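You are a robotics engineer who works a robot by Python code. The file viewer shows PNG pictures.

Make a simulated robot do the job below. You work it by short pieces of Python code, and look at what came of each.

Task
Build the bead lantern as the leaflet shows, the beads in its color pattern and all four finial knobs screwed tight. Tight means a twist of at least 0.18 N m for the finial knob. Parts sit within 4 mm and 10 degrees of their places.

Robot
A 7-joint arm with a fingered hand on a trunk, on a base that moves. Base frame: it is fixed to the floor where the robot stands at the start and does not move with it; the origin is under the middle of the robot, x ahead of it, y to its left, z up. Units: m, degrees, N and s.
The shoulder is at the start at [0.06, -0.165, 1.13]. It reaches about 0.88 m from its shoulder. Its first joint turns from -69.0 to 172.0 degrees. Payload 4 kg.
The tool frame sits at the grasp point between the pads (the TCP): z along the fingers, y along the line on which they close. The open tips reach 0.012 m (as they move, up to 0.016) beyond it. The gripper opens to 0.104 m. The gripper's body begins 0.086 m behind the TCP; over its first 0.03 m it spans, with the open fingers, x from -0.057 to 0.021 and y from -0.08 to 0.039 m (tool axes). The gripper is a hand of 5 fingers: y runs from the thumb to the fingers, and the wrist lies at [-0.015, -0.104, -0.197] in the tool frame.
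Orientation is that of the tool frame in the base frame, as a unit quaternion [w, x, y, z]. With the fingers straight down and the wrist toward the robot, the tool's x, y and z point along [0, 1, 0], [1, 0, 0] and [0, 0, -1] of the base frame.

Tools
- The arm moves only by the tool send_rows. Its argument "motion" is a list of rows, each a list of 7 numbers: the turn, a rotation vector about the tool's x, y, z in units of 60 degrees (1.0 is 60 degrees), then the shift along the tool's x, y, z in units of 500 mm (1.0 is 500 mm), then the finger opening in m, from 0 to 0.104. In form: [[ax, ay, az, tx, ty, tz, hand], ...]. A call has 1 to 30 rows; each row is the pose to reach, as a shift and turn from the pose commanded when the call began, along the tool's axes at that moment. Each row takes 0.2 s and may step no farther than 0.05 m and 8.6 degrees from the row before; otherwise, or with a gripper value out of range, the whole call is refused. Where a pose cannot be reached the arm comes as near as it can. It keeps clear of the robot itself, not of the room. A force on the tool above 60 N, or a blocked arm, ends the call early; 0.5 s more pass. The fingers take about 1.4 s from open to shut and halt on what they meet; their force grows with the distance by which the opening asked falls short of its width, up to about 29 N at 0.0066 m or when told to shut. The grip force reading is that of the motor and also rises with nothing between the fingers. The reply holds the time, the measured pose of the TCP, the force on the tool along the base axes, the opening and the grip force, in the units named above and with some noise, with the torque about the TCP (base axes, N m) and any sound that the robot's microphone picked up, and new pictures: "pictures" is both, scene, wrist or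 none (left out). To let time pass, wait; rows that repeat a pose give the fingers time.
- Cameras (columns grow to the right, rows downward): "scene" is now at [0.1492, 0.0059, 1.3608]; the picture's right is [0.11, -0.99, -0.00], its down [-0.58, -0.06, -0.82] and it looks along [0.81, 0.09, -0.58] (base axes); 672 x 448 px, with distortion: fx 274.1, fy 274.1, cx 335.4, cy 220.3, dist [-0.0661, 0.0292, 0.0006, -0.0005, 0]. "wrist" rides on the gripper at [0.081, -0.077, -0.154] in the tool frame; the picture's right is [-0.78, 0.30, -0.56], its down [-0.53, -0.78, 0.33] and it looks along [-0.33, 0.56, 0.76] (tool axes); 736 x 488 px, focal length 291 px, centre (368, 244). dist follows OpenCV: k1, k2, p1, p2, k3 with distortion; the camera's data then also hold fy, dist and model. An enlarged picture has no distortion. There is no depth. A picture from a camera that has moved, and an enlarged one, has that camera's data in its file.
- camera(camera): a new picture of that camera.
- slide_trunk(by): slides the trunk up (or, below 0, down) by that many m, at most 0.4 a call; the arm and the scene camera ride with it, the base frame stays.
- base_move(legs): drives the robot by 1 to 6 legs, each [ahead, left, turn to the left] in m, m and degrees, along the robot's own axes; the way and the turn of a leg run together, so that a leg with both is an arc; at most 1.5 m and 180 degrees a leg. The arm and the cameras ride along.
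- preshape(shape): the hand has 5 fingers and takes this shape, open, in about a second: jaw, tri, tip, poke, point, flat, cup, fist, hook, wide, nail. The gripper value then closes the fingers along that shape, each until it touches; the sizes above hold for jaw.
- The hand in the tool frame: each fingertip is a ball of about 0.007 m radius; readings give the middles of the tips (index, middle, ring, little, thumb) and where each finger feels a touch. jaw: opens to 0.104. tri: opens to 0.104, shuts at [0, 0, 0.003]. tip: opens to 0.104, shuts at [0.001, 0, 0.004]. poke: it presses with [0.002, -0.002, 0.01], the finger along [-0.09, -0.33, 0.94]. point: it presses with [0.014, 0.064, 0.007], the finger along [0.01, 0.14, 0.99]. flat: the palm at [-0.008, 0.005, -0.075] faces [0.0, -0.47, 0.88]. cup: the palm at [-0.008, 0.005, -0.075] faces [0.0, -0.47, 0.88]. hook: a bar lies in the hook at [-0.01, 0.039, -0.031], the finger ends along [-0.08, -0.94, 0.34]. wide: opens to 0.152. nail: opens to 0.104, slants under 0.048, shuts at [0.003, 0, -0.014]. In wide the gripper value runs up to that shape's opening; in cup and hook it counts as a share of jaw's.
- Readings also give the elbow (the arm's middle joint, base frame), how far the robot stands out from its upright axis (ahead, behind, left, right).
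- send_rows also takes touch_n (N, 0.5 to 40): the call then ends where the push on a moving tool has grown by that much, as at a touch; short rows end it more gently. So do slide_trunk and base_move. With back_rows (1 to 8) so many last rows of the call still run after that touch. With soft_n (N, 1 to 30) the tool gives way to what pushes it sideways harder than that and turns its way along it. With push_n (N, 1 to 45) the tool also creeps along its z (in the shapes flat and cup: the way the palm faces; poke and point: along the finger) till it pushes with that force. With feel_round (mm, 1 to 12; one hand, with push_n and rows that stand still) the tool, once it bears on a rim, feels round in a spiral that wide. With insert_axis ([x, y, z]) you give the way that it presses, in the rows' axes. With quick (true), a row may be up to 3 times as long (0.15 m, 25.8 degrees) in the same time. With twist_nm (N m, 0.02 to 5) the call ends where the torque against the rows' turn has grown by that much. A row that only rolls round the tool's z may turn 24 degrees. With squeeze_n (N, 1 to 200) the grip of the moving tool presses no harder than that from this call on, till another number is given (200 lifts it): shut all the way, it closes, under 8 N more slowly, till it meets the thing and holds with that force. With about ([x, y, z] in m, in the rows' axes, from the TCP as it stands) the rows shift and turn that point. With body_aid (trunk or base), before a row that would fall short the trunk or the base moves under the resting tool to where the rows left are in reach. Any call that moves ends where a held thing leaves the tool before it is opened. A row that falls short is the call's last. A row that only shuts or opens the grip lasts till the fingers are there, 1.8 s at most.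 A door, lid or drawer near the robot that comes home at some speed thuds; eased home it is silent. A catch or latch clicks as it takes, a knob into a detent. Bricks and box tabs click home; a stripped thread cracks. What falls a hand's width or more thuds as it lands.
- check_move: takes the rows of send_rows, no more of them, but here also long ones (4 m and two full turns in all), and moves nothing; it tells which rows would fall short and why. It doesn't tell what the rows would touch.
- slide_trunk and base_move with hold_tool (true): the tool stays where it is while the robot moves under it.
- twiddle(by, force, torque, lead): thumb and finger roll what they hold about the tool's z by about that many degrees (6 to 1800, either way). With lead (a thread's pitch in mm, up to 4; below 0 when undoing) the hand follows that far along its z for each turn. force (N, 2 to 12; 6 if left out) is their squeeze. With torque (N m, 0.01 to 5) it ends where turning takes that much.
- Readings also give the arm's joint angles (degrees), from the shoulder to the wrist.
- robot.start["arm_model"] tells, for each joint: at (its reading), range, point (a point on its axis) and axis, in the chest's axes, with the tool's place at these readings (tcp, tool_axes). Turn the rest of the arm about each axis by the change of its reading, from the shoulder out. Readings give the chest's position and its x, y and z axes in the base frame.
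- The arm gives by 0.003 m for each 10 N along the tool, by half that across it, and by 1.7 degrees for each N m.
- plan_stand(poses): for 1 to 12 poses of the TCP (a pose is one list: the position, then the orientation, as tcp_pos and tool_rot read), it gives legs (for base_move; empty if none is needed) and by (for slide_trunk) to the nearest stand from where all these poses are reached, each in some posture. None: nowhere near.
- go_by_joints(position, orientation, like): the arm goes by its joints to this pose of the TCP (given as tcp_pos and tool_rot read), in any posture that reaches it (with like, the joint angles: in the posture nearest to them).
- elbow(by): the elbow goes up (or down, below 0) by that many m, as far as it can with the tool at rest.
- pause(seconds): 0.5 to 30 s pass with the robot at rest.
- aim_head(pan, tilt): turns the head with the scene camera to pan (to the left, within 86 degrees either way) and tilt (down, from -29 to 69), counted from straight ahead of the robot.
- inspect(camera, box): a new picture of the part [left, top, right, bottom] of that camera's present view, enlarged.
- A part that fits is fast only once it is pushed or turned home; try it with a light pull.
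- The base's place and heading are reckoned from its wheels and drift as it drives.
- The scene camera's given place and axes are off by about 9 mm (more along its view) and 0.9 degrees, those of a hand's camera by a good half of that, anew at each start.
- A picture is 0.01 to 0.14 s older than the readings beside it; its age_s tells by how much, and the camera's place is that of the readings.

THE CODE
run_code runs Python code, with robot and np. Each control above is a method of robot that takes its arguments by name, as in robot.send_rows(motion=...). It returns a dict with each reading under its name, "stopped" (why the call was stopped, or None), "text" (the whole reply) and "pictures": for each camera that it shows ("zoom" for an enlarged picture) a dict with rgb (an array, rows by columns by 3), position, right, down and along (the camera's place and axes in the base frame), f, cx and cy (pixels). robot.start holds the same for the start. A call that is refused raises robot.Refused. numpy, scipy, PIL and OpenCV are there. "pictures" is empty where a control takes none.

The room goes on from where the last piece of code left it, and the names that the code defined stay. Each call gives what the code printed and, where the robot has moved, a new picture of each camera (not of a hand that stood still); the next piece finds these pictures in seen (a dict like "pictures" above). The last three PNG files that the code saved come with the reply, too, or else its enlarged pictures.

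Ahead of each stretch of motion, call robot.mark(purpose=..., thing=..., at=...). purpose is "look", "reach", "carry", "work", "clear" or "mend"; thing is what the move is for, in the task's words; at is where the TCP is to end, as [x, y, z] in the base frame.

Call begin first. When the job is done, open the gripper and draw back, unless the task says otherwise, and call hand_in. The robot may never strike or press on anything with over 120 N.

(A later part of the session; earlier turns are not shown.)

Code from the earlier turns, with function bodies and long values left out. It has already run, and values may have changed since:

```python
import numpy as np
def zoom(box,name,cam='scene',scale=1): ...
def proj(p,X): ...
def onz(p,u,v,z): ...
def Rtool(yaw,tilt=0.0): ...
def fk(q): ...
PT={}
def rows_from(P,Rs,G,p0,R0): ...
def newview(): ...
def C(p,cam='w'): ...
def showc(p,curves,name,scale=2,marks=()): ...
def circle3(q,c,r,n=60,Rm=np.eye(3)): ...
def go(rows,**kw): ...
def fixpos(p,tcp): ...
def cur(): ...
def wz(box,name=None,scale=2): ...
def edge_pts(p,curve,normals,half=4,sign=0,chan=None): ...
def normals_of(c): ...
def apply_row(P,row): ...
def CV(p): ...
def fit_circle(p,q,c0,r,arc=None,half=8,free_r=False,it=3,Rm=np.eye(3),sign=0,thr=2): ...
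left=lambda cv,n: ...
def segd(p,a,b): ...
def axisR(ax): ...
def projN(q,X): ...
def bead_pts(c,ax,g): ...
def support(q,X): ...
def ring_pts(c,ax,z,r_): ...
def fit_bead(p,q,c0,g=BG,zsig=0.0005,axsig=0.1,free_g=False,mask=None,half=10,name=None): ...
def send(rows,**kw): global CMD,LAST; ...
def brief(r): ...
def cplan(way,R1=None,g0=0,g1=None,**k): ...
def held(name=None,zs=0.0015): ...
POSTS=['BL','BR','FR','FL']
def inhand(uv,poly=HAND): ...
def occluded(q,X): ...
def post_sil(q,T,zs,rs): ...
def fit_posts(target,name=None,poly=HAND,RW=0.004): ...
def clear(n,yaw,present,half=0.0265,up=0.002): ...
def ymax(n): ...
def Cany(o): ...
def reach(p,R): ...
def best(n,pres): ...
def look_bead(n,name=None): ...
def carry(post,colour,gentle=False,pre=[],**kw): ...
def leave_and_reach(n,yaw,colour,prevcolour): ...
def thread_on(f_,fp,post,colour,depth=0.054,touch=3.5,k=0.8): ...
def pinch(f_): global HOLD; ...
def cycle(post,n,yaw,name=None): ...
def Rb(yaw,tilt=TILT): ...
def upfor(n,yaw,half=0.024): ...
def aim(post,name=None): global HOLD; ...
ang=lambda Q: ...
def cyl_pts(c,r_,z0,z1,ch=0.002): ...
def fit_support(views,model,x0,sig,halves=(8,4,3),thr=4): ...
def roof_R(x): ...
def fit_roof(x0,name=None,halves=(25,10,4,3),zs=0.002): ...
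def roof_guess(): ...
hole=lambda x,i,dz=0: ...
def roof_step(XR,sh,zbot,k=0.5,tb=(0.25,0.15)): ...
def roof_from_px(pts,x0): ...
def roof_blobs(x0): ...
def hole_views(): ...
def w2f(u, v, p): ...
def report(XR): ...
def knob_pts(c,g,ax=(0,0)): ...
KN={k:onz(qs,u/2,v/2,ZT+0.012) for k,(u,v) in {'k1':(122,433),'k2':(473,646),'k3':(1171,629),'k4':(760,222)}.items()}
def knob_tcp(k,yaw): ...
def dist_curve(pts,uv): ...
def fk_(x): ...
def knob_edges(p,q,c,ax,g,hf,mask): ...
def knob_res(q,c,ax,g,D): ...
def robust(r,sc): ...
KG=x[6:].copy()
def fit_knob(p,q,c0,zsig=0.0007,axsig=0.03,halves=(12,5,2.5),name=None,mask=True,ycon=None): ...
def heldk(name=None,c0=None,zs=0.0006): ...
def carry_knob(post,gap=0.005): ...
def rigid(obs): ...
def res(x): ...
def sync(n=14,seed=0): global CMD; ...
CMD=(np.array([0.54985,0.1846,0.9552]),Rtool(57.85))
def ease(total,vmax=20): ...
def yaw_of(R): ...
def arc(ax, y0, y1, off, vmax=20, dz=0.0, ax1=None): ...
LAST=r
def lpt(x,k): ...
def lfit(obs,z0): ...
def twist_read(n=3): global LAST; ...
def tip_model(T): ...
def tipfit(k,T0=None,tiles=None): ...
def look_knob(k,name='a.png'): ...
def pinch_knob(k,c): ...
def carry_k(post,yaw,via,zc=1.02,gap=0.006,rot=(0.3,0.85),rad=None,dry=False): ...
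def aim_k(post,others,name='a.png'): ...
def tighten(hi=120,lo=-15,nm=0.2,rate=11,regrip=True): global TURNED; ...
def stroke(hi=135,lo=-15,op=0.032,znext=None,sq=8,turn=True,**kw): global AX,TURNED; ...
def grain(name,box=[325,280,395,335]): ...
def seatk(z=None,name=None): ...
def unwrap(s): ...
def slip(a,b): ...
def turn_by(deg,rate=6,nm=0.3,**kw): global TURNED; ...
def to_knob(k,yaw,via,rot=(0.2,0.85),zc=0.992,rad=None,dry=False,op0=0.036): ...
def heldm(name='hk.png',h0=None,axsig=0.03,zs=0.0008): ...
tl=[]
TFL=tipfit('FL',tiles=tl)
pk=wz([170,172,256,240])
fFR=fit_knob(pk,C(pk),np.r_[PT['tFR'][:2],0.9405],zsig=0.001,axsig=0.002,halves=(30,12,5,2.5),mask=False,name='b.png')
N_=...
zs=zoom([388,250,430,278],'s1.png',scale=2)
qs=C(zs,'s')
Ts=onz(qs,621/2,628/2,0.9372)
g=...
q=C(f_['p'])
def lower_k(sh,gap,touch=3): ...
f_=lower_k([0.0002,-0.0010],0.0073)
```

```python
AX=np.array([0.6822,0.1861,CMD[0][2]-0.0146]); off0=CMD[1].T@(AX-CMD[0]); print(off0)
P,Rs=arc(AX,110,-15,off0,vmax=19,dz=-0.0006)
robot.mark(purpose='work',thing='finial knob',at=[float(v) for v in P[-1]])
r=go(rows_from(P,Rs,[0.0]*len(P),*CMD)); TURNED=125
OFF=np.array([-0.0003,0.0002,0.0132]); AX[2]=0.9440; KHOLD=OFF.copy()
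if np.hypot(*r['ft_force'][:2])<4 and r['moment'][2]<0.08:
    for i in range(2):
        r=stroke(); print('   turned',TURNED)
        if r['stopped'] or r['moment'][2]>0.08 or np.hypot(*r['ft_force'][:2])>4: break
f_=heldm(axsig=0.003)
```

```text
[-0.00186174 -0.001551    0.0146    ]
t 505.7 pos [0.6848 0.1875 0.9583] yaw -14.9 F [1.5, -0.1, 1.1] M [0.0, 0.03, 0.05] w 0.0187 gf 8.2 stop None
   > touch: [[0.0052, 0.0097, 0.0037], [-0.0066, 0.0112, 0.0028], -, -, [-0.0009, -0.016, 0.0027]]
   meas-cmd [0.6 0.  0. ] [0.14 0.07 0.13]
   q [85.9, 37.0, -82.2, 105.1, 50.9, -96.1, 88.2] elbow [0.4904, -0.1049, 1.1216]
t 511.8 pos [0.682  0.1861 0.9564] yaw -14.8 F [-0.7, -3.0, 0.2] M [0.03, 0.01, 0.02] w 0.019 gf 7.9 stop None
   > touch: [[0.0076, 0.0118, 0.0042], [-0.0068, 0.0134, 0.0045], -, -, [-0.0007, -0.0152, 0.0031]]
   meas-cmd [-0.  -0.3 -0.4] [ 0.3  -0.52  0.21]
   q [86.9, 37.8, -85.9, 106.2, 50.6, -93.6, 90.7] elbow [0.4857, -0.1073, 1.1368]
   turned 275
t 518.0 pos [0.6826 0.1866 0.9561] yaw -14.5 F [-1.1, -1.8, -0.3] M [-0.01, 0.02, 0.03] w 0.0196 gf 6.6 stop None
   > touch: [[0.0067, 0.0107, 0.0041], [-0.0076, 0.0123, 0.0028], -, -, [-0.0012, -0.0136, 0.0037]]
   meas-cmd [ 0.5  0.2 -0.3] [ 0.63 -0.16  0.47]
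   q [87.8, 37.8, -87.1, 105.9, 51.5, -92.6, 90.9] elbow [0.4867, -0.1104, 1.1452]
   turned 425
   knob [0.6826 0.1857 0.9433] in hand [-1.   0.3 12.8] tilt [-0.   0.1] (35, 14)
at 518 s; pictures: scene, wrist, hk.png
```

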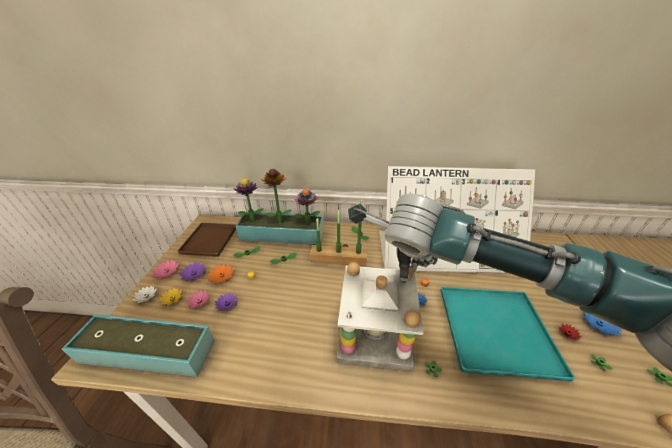

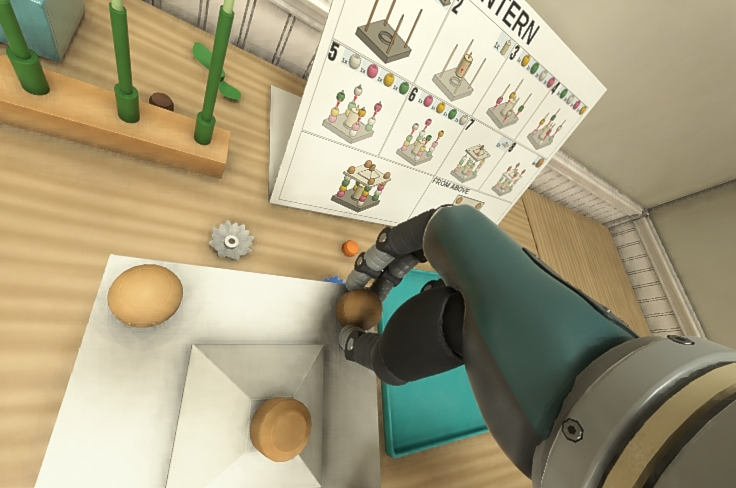

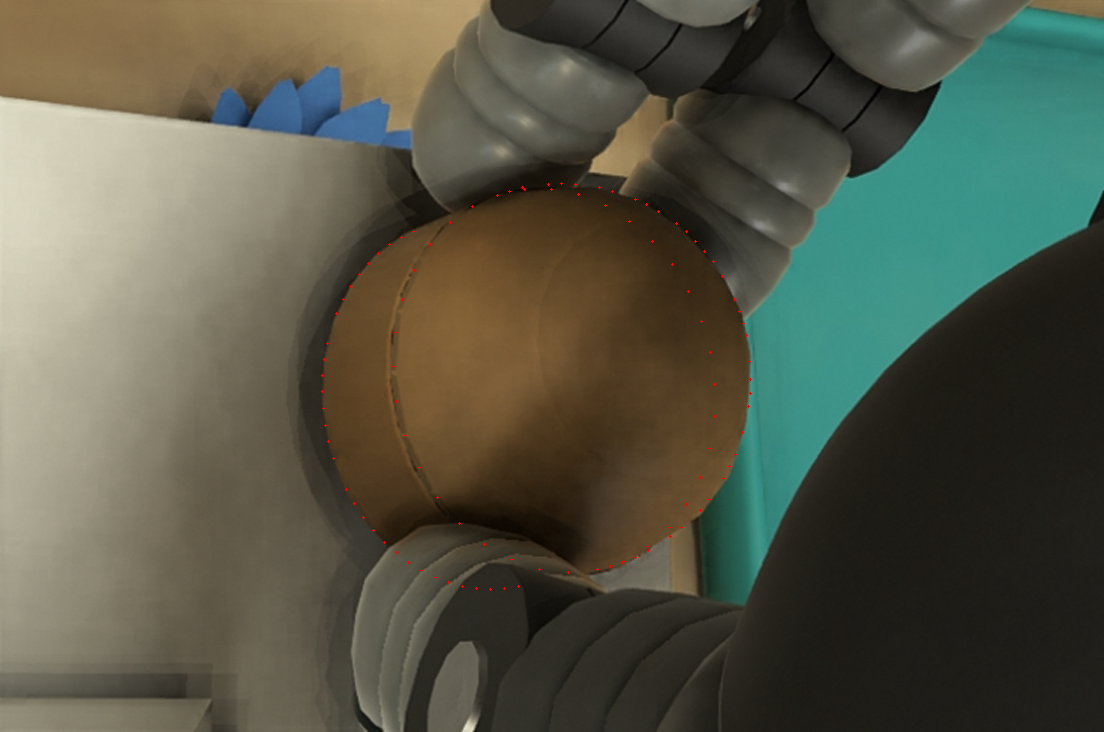

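```python
OFF=np.array([-0.0007,0.0002,0.0132]); AX[1]=0.1860
for i in range(5):
    r=stroke(); print('   turned',TURNED)
    if r['stopped'] or r['moment'][2]>0.085 or np.hypot(*r['ft_force'][:2])>4: break
f_=heldm(axsig=0.003)
```

```text
t 524.4 pos [0.6823 0.1871 0.9556] yaw -14.9 F [0.1, -2.0, 0.1] M [-0.02, 0.04, 0.03] w 0.0209 gf 8.3 stop None
   > touch: [[0.0067, 0.0118, 0.0044], [-0.0064, 0.0127, 0.003], -, -, [-0.0018, -0.0136, 0.0017]]
   meas-cmd [ 0.1  0.4 -0.3] [ 0.14 -0.52  0.14]
   q [80.6, 36.8, -78.2, 106.0, 46.3, -97.8, 87.3] elbow [0.4874, -0.101, 1.1121]
   turned 575
t 530.4 pos [0.6817 0.1869 0.9551] yaw -15.0 F [1.5, -0.4, -0.4] M [-0.02, 0.01, 0.06] w 0.0198 gf 8.4 stop None
   > touch: [[0.0073, 0.0117, 0.0037], [-0.0068, 0.0136, 0.0031], -, -, [-0.0002, -0.0128, 0.0015]]
   meas-cmd [-0.5  0.2 -0.5] [ 0.25  0.06 -0.02]
   q [84.2, 37.5, -83.8, 105.9, 49.2, -94.4, 90.0] elbow [0.4859, -0.1064, 1.1332]
   turned 725
t 536.6 pos [0.6821 0.187  0.9551] yaw -15.0 F [-2.3, -2.0, 0.8] M [0.02, 0.04, 0.06] w 0.0191 gf 7.9 stop None
   > touch: [[0.0054, 0.0114, 0.0041], [-0.0068, 0.0133, 0.0029], -, -, [-0.0008, -0.0132, 0.0031]]
   meas-cmd [-0.   0.3  0. ] [ 0.08 -0.21 -0.01]
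   q [89.3, 37.5, -88.3, 105.8, 52.4, -92.8, 91.5] elbow [0.488, -0.1056, 1.1457]
   turned 875
t 542.7 pos [0.6817 0.1864 0.9548] yaw -15.1 F [0.4, -1.3, -0.1] M [0.04, -0.01, 0.01] w 0.0217 gf 5.5 stop None
   > touch: [[0.0059, 0.0113, 0.0042], [-0.007, 0.0131, 0.0033], -, -, [0.0001, -0.0146, 0.0029]]
   meas-cmd [-0.5 -0.3  0.1] [-0.05 -0.01 -0.08]
   q [90.9, 37.5, -89.9, 105.8, 53.6, -92.2, 92.0] elbow [0.486, -0.1085, 1.1501]
   turned 1025
t 548.8 pos [0.6824 0.1864 0.9538] yaw -14.9 F [0.4, -2.4, 0.6] M [0.0, -0.02, 0.04] w 0.023 gf 8.3 stop None
   > touch: [[0.0067, 0.0112, 0.0036], [-0.0074, 0.0122, 0.0032], -, -, [-0.0017, -0.0141, 0.0022]]
   meas-cmd [ 0.2 -0.3 -0.4] [ 0.32 -0.22  0.09]
   q [91.9, 37.5, -92.6, 105.8, 53.8, -90.1, 93.5] elbow [0.4892, -0.1078, 1.1607]
   turned 1175
   knob [0.6825 0.1855 0.9411] in hand [-0.9  0.3 12.7] tilt [-0.   0.1] (32, 10)
at 549 s; pictures: scene, wrist, hk.png
```

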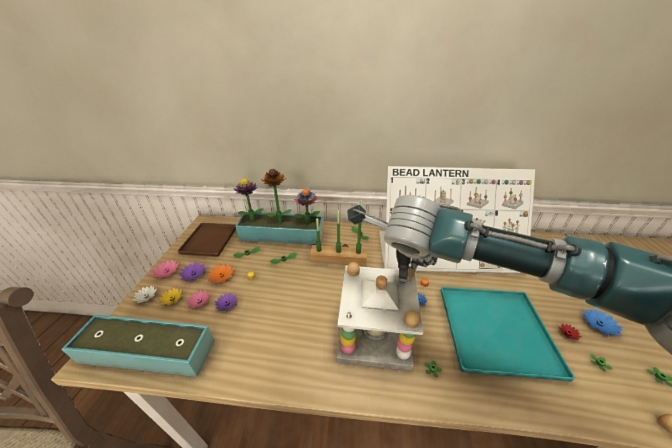

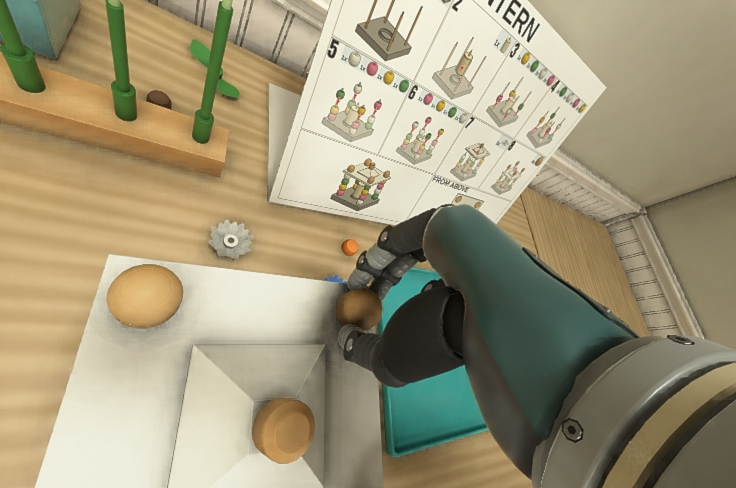

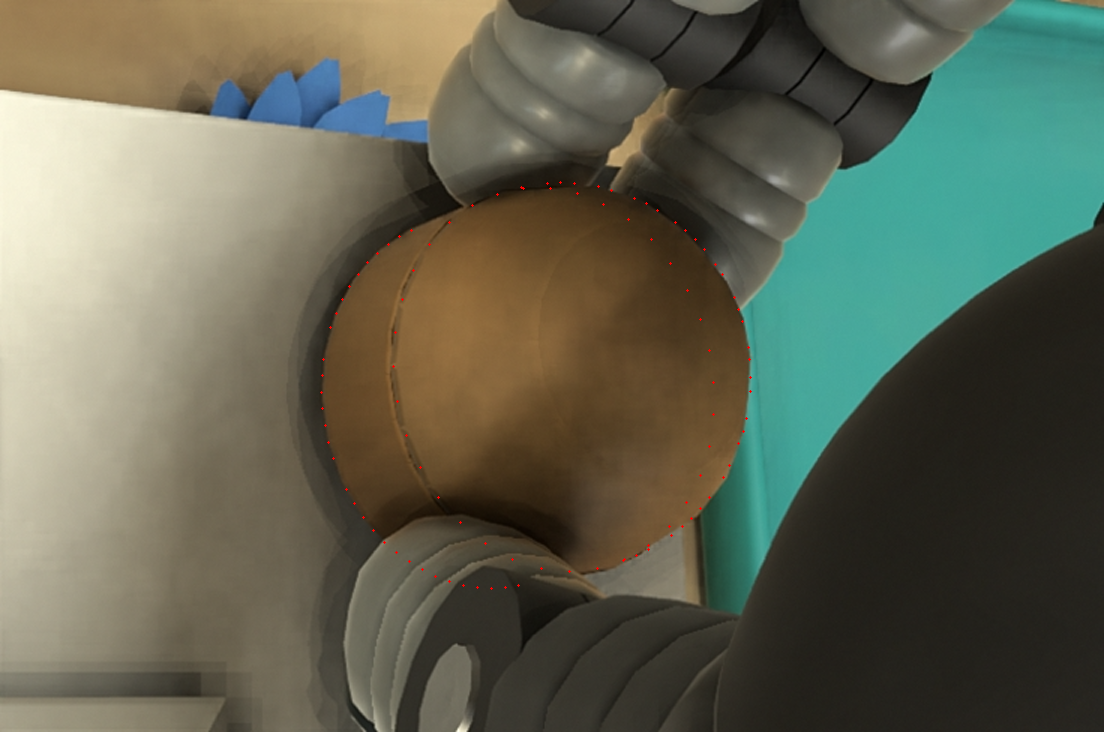

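```python
AX[2]=0.9409
r=stroke(sq=13); print('   turned',TURNED, r['fingertips'])
if r['moment'][2]>0.07: twist_read(1)
f_=heldm(axsig=0.003)
```

```text
t 554.8 pos [0.6813 0.186  0.9536] yaw -15.0 F [-1.1, -3.6, 3.1] M [-0.01, 0.04, 0.03] w 0.0198 gf 12.6 stop None
   > touch: [[0.0064, 0.013, 0.0038], [-0.0067, 0.013, 0.0044], -, -, [0.0001, -0.0128, 0.0028]]
   meas-cmd [-0.8 -0.7 -0.1] [ 0.34 -0.06  0.  ]
   q [83.5, 37.3, -82.2, 105.8, 48.8, -95.5, 89.0] elbow [0.4871, -0.1064, 1.1233]
   turned 1325 [[0.0087, 0.0166, 0.0046], [-0.009, 0.0165, 0.0035], [-0.025, -0.0045, -0.065], [-0.0361, -0.0046, -0.0706], [-0.0007, -0.0182, 0.0027]]
   knob [0.6821 0.1858 0.9411] in hand [-0.2  0.8 12.5] tilt [-0.1  0.1] (36, 13)
at 555 s; pictures: scene, wrist, hk.png
```

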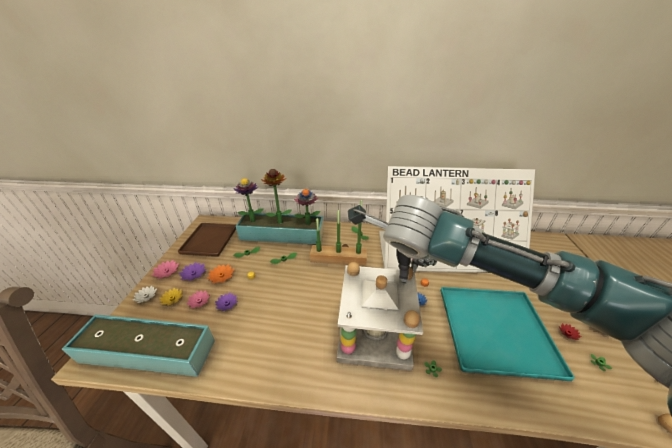

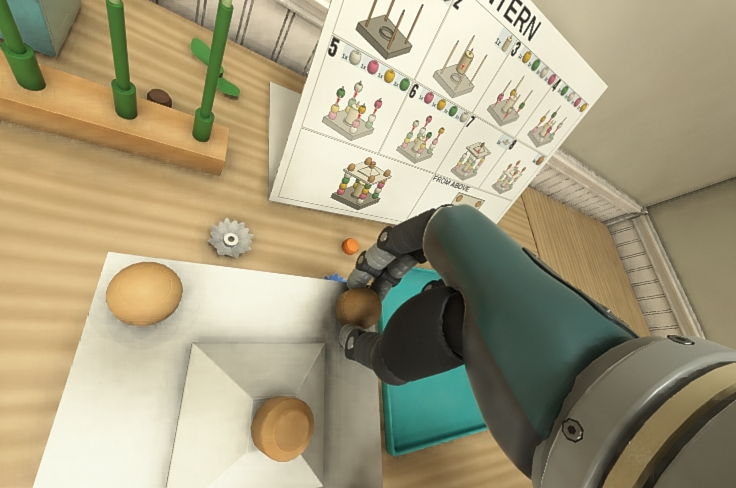

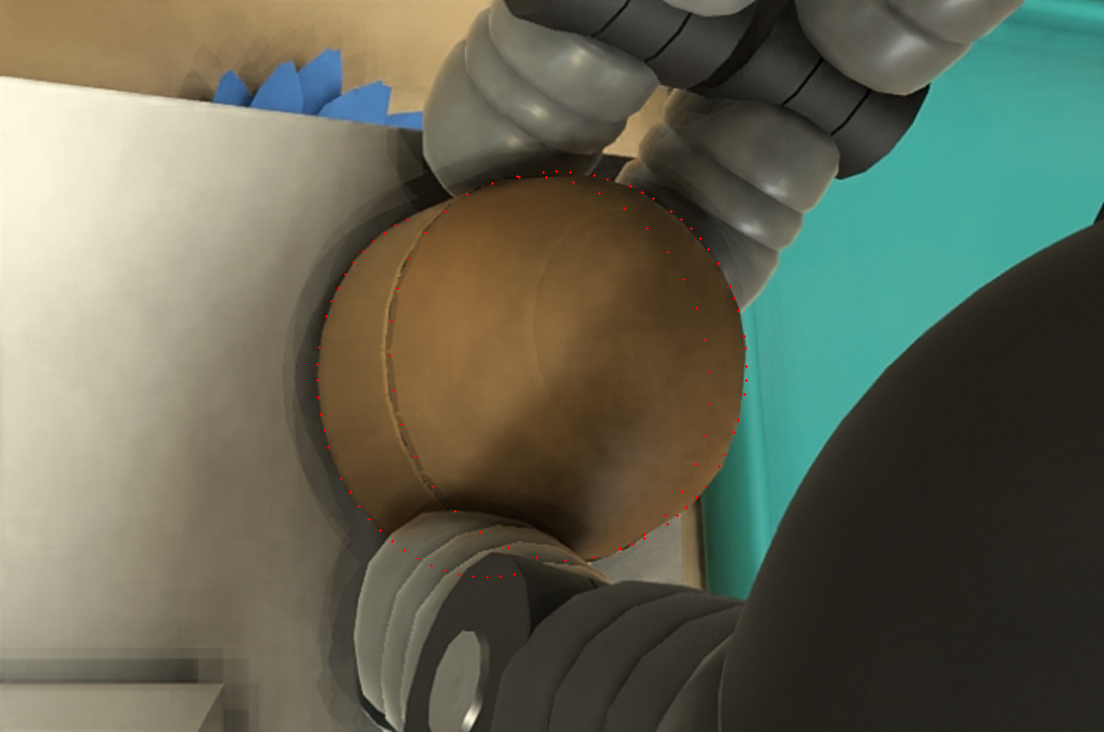

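```python
OFF=np.array([-0.0012,0.0002,0.0132]); AX[2]=0.9409; AX[0]=0.6820
r=stroke(sq=12); print('   turned',TURNED, r['fingertips'])
if r['moment'][2]>0.07: twist_read(1)
f_=heldm(axsig=0.003)
```

```text
t 560.9 pos [0.6826 0.1894 0.9538] yaw -14.8 F [2.6, 4.8, 0.3] M [0.0, -0.01, 0.03] w 0.0202 gf 11.5 stop None
   > touch: [[0.004, 0.0092, 0.0036], [-0.0081, 0.0149, 0.0047], -, -, [0.002, -0.0107, 0.0021]]
   meas-cmd [0.5 2.2 0.1] [ 0.21 -0.1   0.23]
   q [84.7, 37.4, -83.7, 105.9, 49.4, -94.6, 89.8] elbow [0.4855, -0.1075, 1.1286]
   turned 1475 [[0.0078, 0.0115, 0.0034], [-0.0087, 0.0188, 0.0039], [-0.0249, -0.0047, -0.0657], [-0.0361, -0.0046, -0.0706], [0.0048, -0.0142, 0.0014]]
   knob [0.6829 0.1892 0.9409] in hand [-0.1  0.3 12.9] tilt [-0. -0.] (12, 1)
at 561 s; pictures: scene, wrist, hk.png
```

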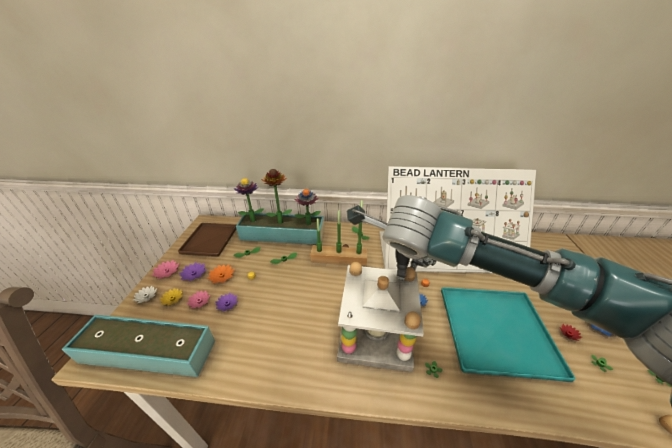

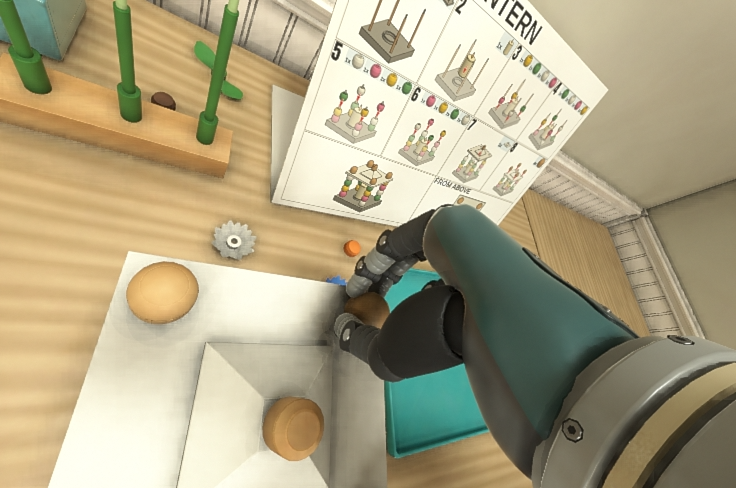

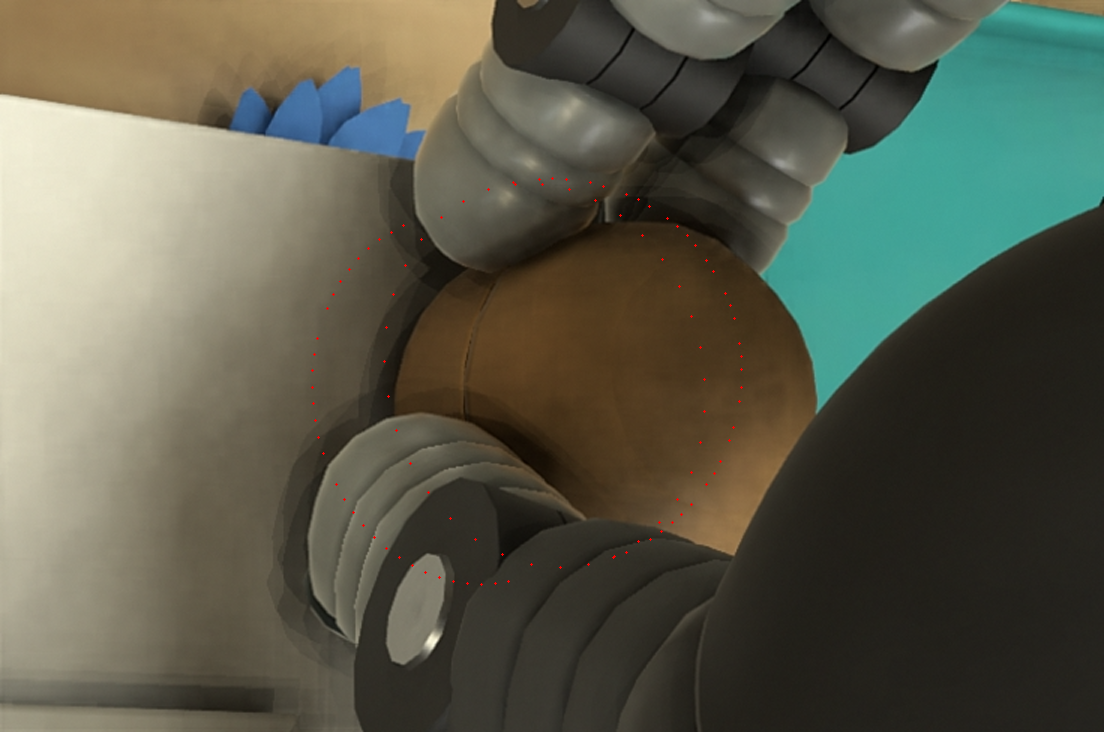

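```python
robot.mark(purpose='mend',thing='finial knob',at=[float(v) for v in CMD[0]])
r=send([[0,0,0,0,0,0,0.036]],squeeze_n=8); print(r['fingertips'])
f_=heldm(h0=np.array([-0.006,0.0005,0.0128]),axsig=0.003)
def fitk_at(k,z=0.9405,name=None):
    uv=proj(C(wz([0,0,736,488])),np.r_[PT['t'+k][:2],0.95]); p=wz([max(uv[0]-70,0),uv[1]-50,uv[0]+70,uv[1]+50]); best=None
    for dx,dy in [(0,0),(3,0),(-3,0),(0,3),(0,-3),(3,-5),(0,-6),(-3,-5)]:
        g=fit_knob(p,C(p),np.r_[PT['t'+k][:2]+[dx*1e-3,dy*1e-3],z],zsig=0.001,axsig=0.002,halves=(20,8,4,2.5),mask=False)
        if best is None or sum(g['n'])>sum(best['n']): best=g
    if name: showc(p,[support(C(p),knob_pts(best['c'],KG,best['ax']))[0]],name,scale=1)
    print('   knob',k,best['c'].round(4),best['n']); return best
gBL=fitk_at('BL',name='b.png')
NP=rigid({'BL':gBL['c'],'BR':f_['c']}); print(np.linalg.norm((gBL['c']-f_['c'])[:2]),NP)
```

```text
t 563.9 pos [0.6829 0.1893 0.9549] yaw -14.9 F [1.1, 0.4, 2.3] M [0.01, 0.03, -0.04] w 0.0357 gf 0.0 stop None
   > mean force: [0.74, 0.65, 0.28]
   meas-cmd [0.8 2.1 1.2] [ 0.6  -0.13  0.07]
[[0.0082, 0.0252, 0.0043], [-0.0088, 0.0249, 0.0045], [-0.0245, -0.007, -0.0563], [-0.0367, -0.0086, -0.0619], [0.0017, -0.0246, 0.003]]
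   knob [0.6815 0.1813 0.9409] in hand [-8.2  0.7 13.9] tilt [-0.   0.1] (26, 8)
   knob BL [0.6664 0.2966 0.9413] (55, 19)
lantern turned -2.93 centre shift mm [ 10.6 -17.4]
0.11627668990698638 {'BL': array([0.66646413, 0.29643388, 0.9498    ]), 'BR': array([0.68149437, 0.18155785, 0.9498    ]), 'FR': array([0.56660412, 0.16655252, 0.9498    ]), 'FL': array([0.55164451, 0.28140214, 0.9498    ])}
at 564 s; pictures: scene, wrist, hk.png, b.png
```

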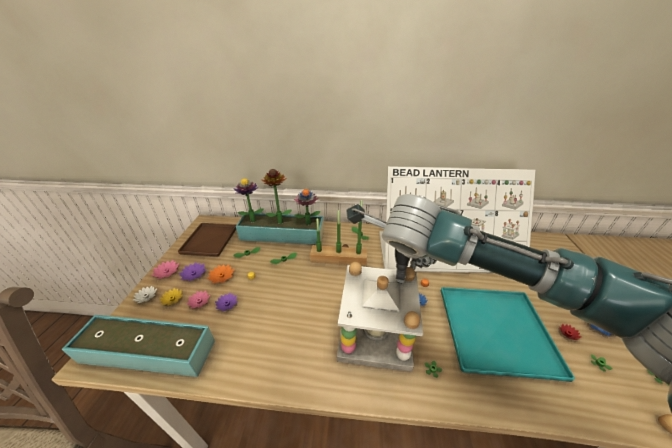

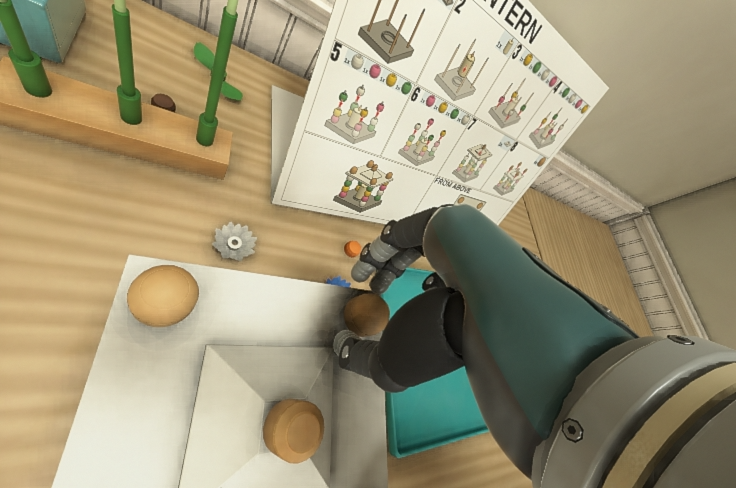

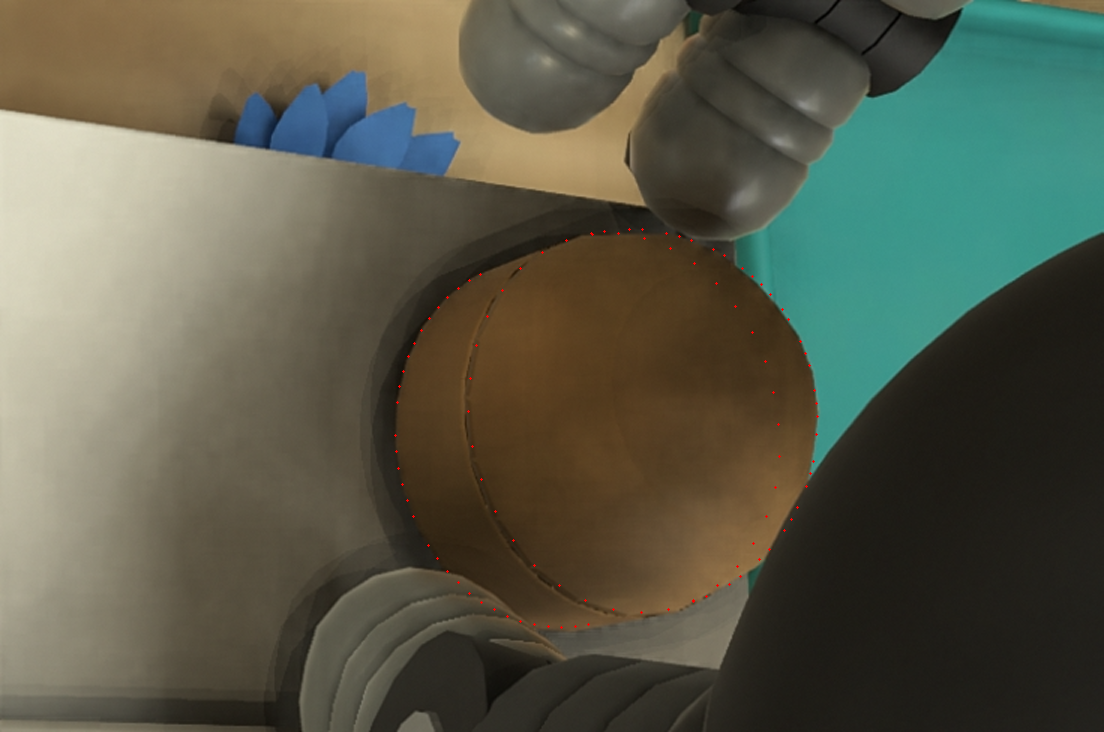

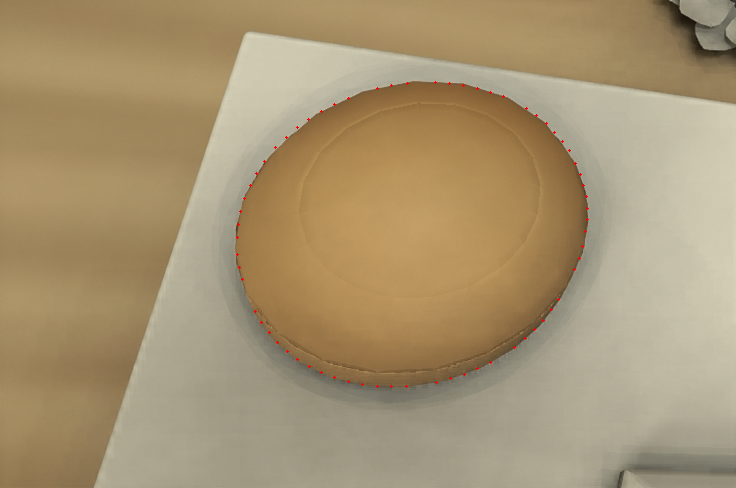

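```python
for k in POSTS: PT['t'+k]=NP[k].copy()
def regrip(hi,sq,op=0.034):
    p0,R0=CMD; y0=yaw_of(R0); a0=p0+R0@OFF
    ys=y0+ease(hi-y0,23.5)
    if np.hypot(*R0[:2,2])>0.001: ys=np.r_[y0+4,ys]
    Rs=[Rtool(y) for y in ys]; P=[a0+(AX-a0)*min(1,(i+1)/2)-R@OFF for i,R in enumerate(Rs)]
    G=[op]*len(P)
    if LAST['grip_width']<0.03: P=[p0]+P; Rs=[R0]+Rs; G=[op]+G
    robot.mark(purpose='work',thing='finial knob',at=[float(v) for v in P[-1]])
    return go(rows_from(P+[P[-1]],Rs+[Rs[-1]],G+[0.0],p0,R0),squeeze_n=sq)
AX=np.array([0.6813,0.1816,0.9407]); OFF=np.array([-0.0005,0.0003,0.0130])
r=regrip(115,20); print(r['fingertips'],(CMD[1].T@np.array(r['ft_force'])).round(1))
KHOLD=np.array([-0.0015,0.0003,0.0128]); s0=heldm(axsig=0.002)
```

```text
Traceback (most recent call last):
  File "code133", line 12, in <module>
    r=regrip(115,20); print(r['fingertips'],(CMD[1].T@np.array(r['ft_force'])).round(1))
  File "code133", line 10, in regrip
    return go(rows_from(P+[P[-1]],Rs+[Rs[-1]],G+[0.0],p0,R0),squeeze_n=sq)
  File "code24", line 9, in go
    r=send(rows,**kw); print('   q',r['joint angles'],'elbow',r['elbow']); return r
  File "code37", line 9, in send
    LAST=robot.send_rows(motion=rows,**kw); r=LAST
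Refused: row 1 steps farther than a row can; nothing moved
at 564 s; pictures: scene, wrist
```

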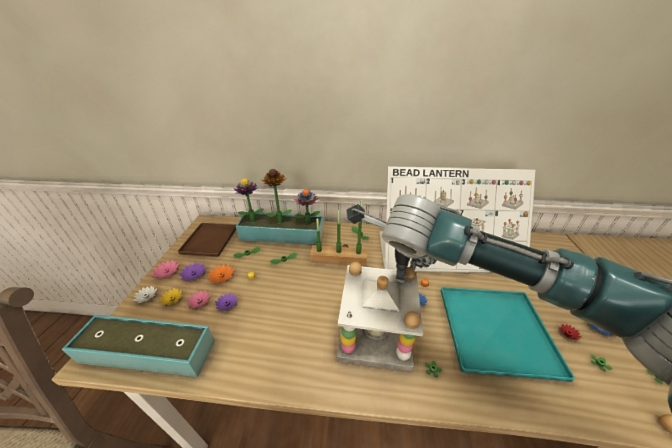

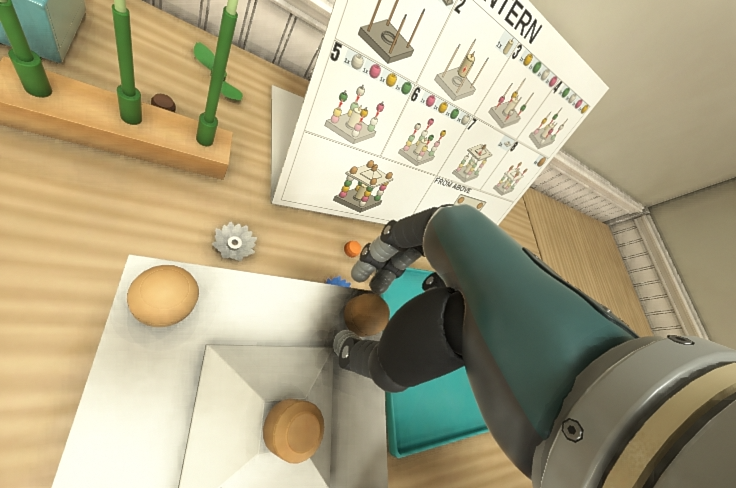

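```python
def regrip(hi,sq,op=0.034):
    p0,R0=CMD; y0=yaw_of(R0)
    ys=np.r_[y0+7,y0+7+ease(hi-y0-7,23.5)]
    Rs=[Rtool(y) for y in ys]; P=[AX-R@OFF for R in Rs]; G=[op]*len(P)
    if LAST['grip_width']<0.03: P=[p0]+P; Rs=[R0]+Rs; G=[op]+G
    robot.mark(purpose='work',thing='finial knob',at=[float(v) for v in P[-1]])
    return go(rows_from(P+[P[-1]],Rs+[Rs[-1]],G+[0.0],p0,R0),squeeze_n=sq)
r=regrip(115,20); print(r['fingertips'],(CMD[1].T@np.array(r['ft_force'])).round(1))
KHOLD=np.array([-0.0015,0.0003,0.0128]); s0=heldm(axsig=0.002)
```

```text
t 567.7 pos [0.6814 0.1813 0.9528] yaw 115.1 F [1.9, 1.8, 0.3] M [0.08, -0.01, 0.01] w 0.0212 gf 15.1 stop None
   > touch: [[0.0066, 0.0122, 0.003], [-0.0084, 0.0122, 0.0043], -, -, [0.0, -0.0122, 0.0018]]
   meas-cmd [ 0.4  0.1 -0.9] [0.32 0.19 0.12]
   q [81.5, 36.8, -75.1, 70.8, 115.6, -85.4, -72.2] elbow [0.4845, -0.1044, 1.1162]
[[0.009, 0.0154, 0.003], [-0.0102, 0.0172, 0.0047], [-0.025, -0.0069, -0.062], [-0.036, -0.0079, -0.0675], [0.0001, -0.0177, 0.002]] [-2.5  0.8 -0.3]
   knob [0.6826 0.1826 0.9403] in hand [-1.6  0.6 12.6] tilt [-0.  -0.1] (38, 14)
at 568 s; pictures: scene, wrist, hk.png
```

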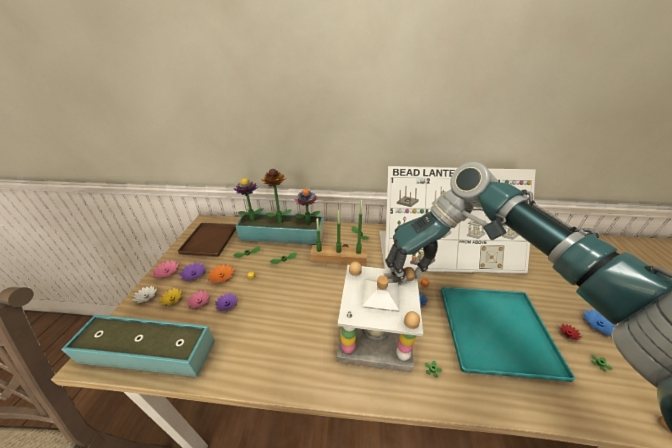

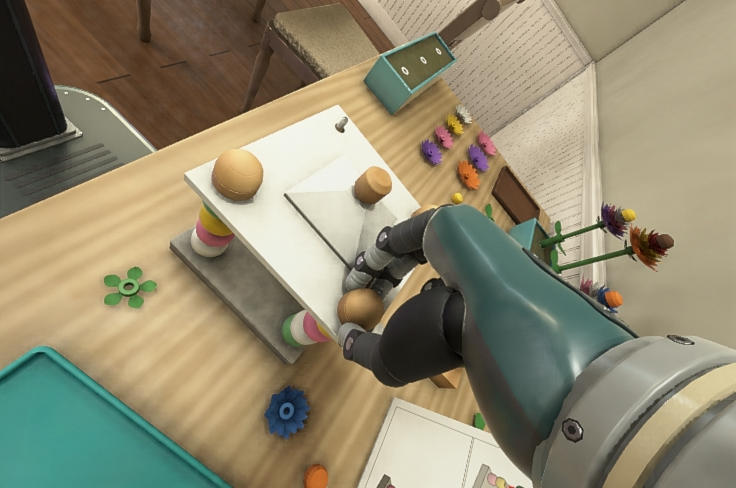

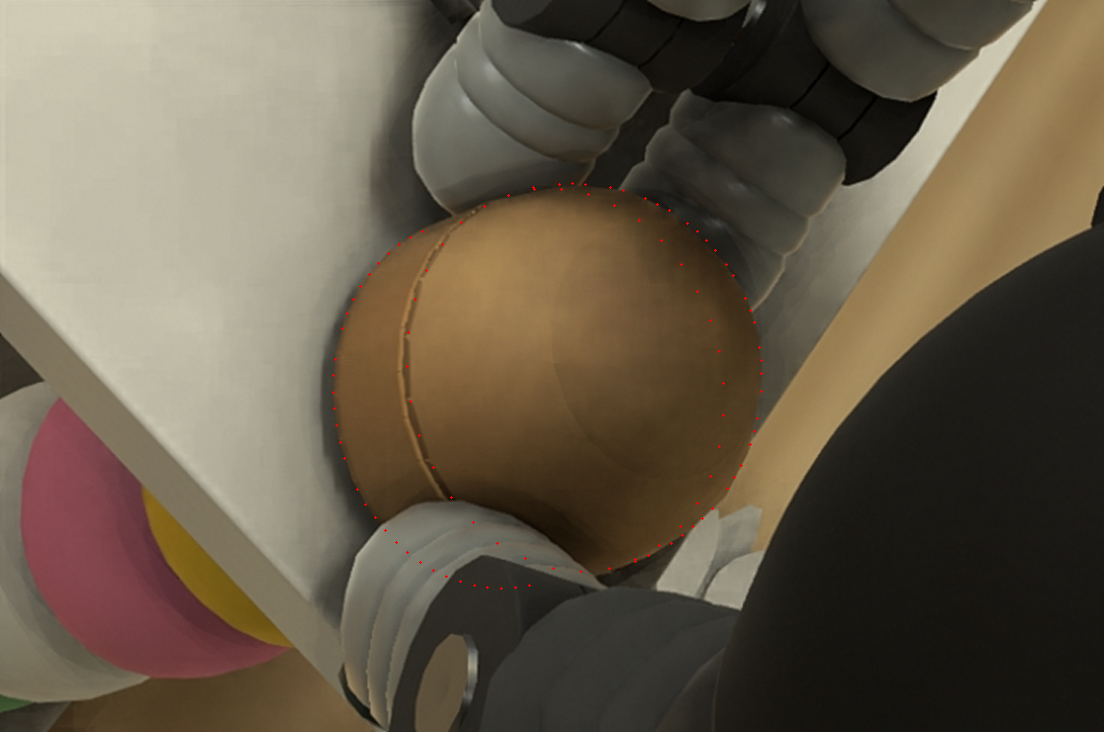

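```python
def piece(deg,rate=8):
    global s_prev
    r=turn_by(deg,rate=rate,nm=0.32); s=heldm(axsig=0.002,h0=s_prev['tool']); slip(s_prev,s); s_prev=s
    Fx=(CMD[1].T@np.array(r['ft_force']))[0]
    return r['moment'][2],Fx,s['tool'][0]*1e3
s_prev=s0
for i in range(3):
    M,Fx,ox=piece(35)
    if M>0.15 or abs(Fx)>3.6 or not -3.2<ox<0.3: break
if M>0.15: twist_read(2)
```

```text
t 569.5 pos [0.679  0.1819 0.9525] yaw 80.6 F [-1.2, 1.6, -0.5] M [0.03, 0.01, 0.22] w 0.0186 gf 20.0 stop None
   > touch: [[0.0073, 0.0107, 0.0032], [-0.0079, 0.0132, 0.0033], -, -, [-0.0024, -0.0141, 0.0022]]
   meas-cmd [-1.7  0.5 -1.2] [0.15 0.24 0.56]
   q [80.8, 46.7, -77.4, 88.7, 103.1, -63.9, -33.5] elbow [0.4571, -0.1538, 1.1208]
   Ftool [1.5 1.4 0.5] [0.0097, 0.0138, 0.0032] [-0.009, 0.0175, 0.0046] [-0.0019, -0.0184, 0.0017]
   knob [0.6811 0.1822 0.94  ] in hand [-2.   0.6 12.5] tilt [-0. -0.] (35, 17)
   grain moved in the hand by 7 deg, corr 0.49 next 0.32
   twist [0.22, 0.25, 0.25] mean 0.24 F [-0.25, 0.35, 0.17] gf 20.1
at 570 s; pictures: scene, wrist, hk.png
```

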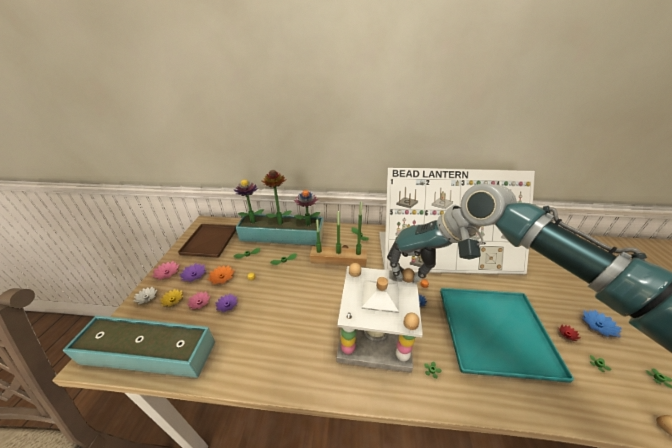

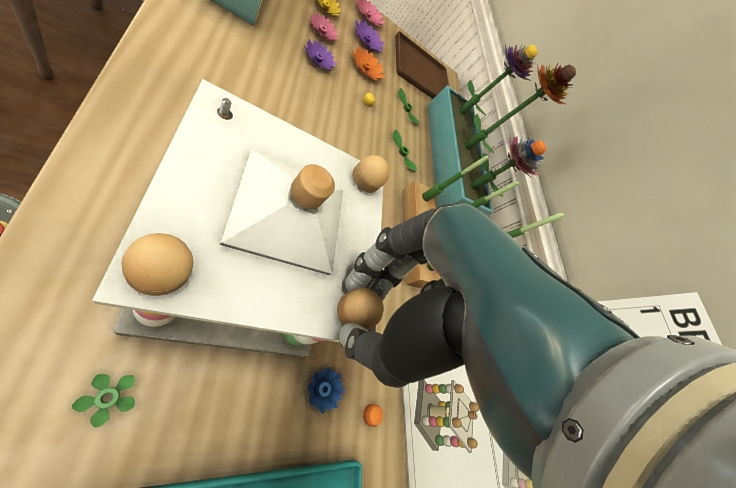

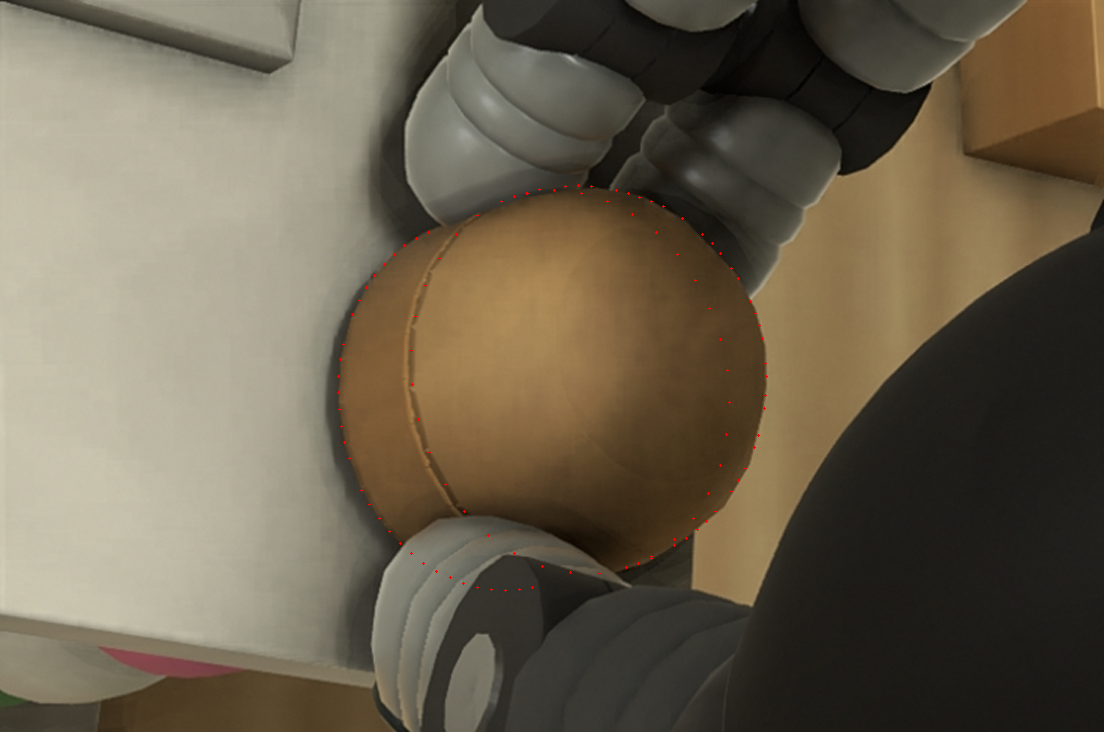

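```python
p0=CMD[0]
robot.mark(purpose='clear',thing='finial knob',at=[float(p0[0]),float(p0[1]),0.992])
r=send([[0,0,0,0,0,0,0.036]],squeeze_n=8)
newview(); tl=[]; TFL=tipfit('FL',tiles=tl); gFR=fitk_at('FR'); gBL=fitk_at('BL')
N_=rigid({'FL':TFL,'FR':gFR['c'],'BL':gBL['c']}); print(N_)
zs=zoom([560,330,672,448],'s1.png',scale=1.5)
via=[[0.655,0.05,0.99]]
for yw in (10,25,40):
    R=Rtool(yw); k=KN['k3']+[0,0,0.0147]; T=np.r_[PT['tFL'][:2],0.957]
    P=[np.r_[p0[:2],0.992],np.array(via[0]),np.r_[k[:2],0.9],k,np.r_[k[:2],0.89],np.array([0.55,0.06,1.0]),np.r_[T[:2],1.0],T,T,T,T,T,T]
    Rs=[CMD[1],Rtool(60),R,R,R,Rtool(80),Rtool(110),Rtool(110),Rtool(50),Rtool(-10),Rtool(60),Rtool(135),Rtool(-10)]
    print(yw,robot.check_move(motion=rows_from(P,Rs,[0.04]*len(P),*CMD))['text'][:300].split('\n')[0])
```

```text
t 572.0 pos [0.6809 0.1821 0.9528] yaw 80.3 F [0.1, -0.4, 0.4] M [0.02, 0.0, 0.02] w 0.0372 gf 0.0 stop None
   > mean force: [-0.16, 0.24, -0.17]
   meas-cmd [ 0.1  0.7 -0.9] [-0.03  0.24  0.27]
   tip FL [0.5526 0.2835 0.9498] vs map mm [0.9 2.1] n 28
   knob FR [0.5671 0.1682 0.9408] (56, 25)
   knob BL [0.6679 0.2984 0.9403] (54, 26)
lantern turned -3.1 centre shift mm [ 11.5 -15.5]
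{'BL': array([0.66754767, 0.29815689, 0.9498    ]), 'BR': array([0.68223964, 0.1832371 , 0.9498    ]), 'FR': array([0.56730571, 0.16857008, 0.9498    ]), 'FL': array([0.55268429, 0.28346325, 0.9498    ])}
10 every row is in reach
25 every row is in reach
40 every row is in reach
at 572 s; pictures: scene, wrist, s1.png
```

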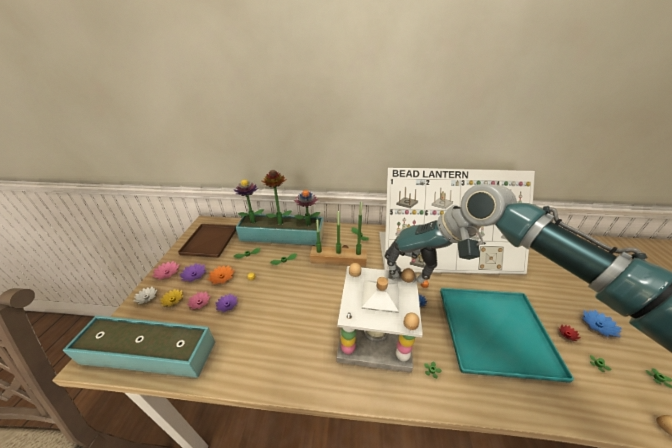

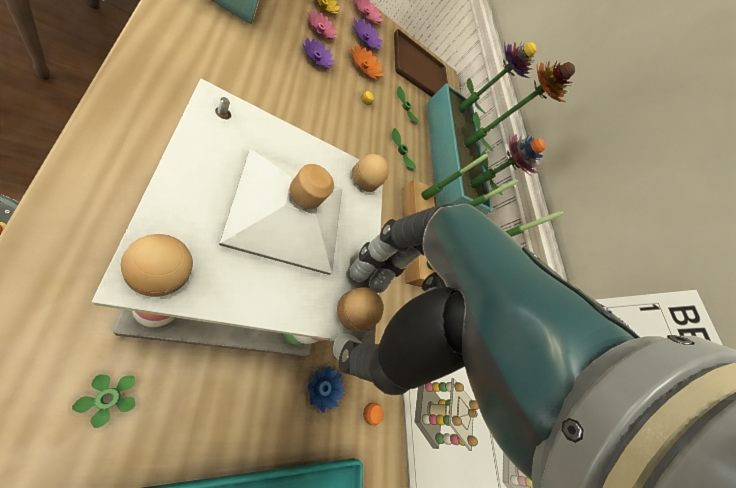

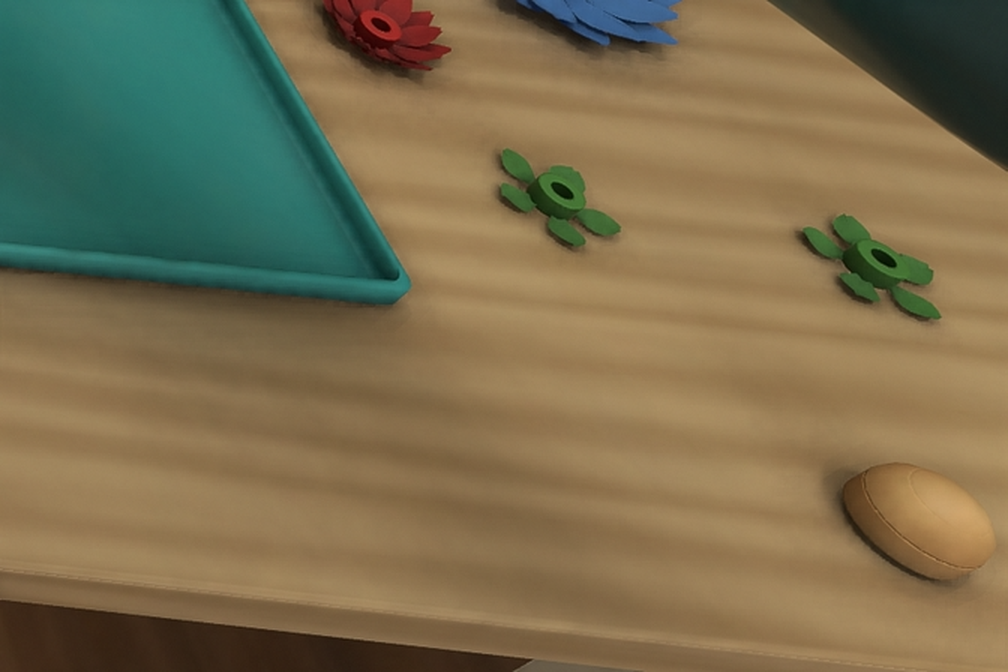

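```python
for k in POSTS: PT['t'+k]=0.5*(NP[k]+N_[k])
qs=C(zs,'s'); k3=onz(qs,919/1.5,521/1.5,0.8125); print(k3)
KN['k3']=np.array([0.5795,-0.3012,0.8010])
r=to_knob('k3',25,via)
fk3=look_knob('k3')
```

```text
[ 0.5768852  -0.30095648  0.8125    ]
t 576.7 pos [ 0.5806 -0.3005  0.8492] yaw 25.3 F [0.3, -0.9, -0.6] M [-0.03, 0.02, 0.01] w 0.0401 gf 0.1 stop None
   meas-cmd [ 1.3 -0.1 -0.5] [ 0.11 -0.01  0.31]
   q [66.3, 100.4, -88.9, 86.3, 125.2, -38.9, -49.1] elbow [0.1968, -0.3057, 1.1672]
   knob [ 0.5801 -0.3039  0.8018] vs map [ 0.6 -2.7  0.8] (54, 23)
at 577 s; pictures: scene, wrist, a.png
```

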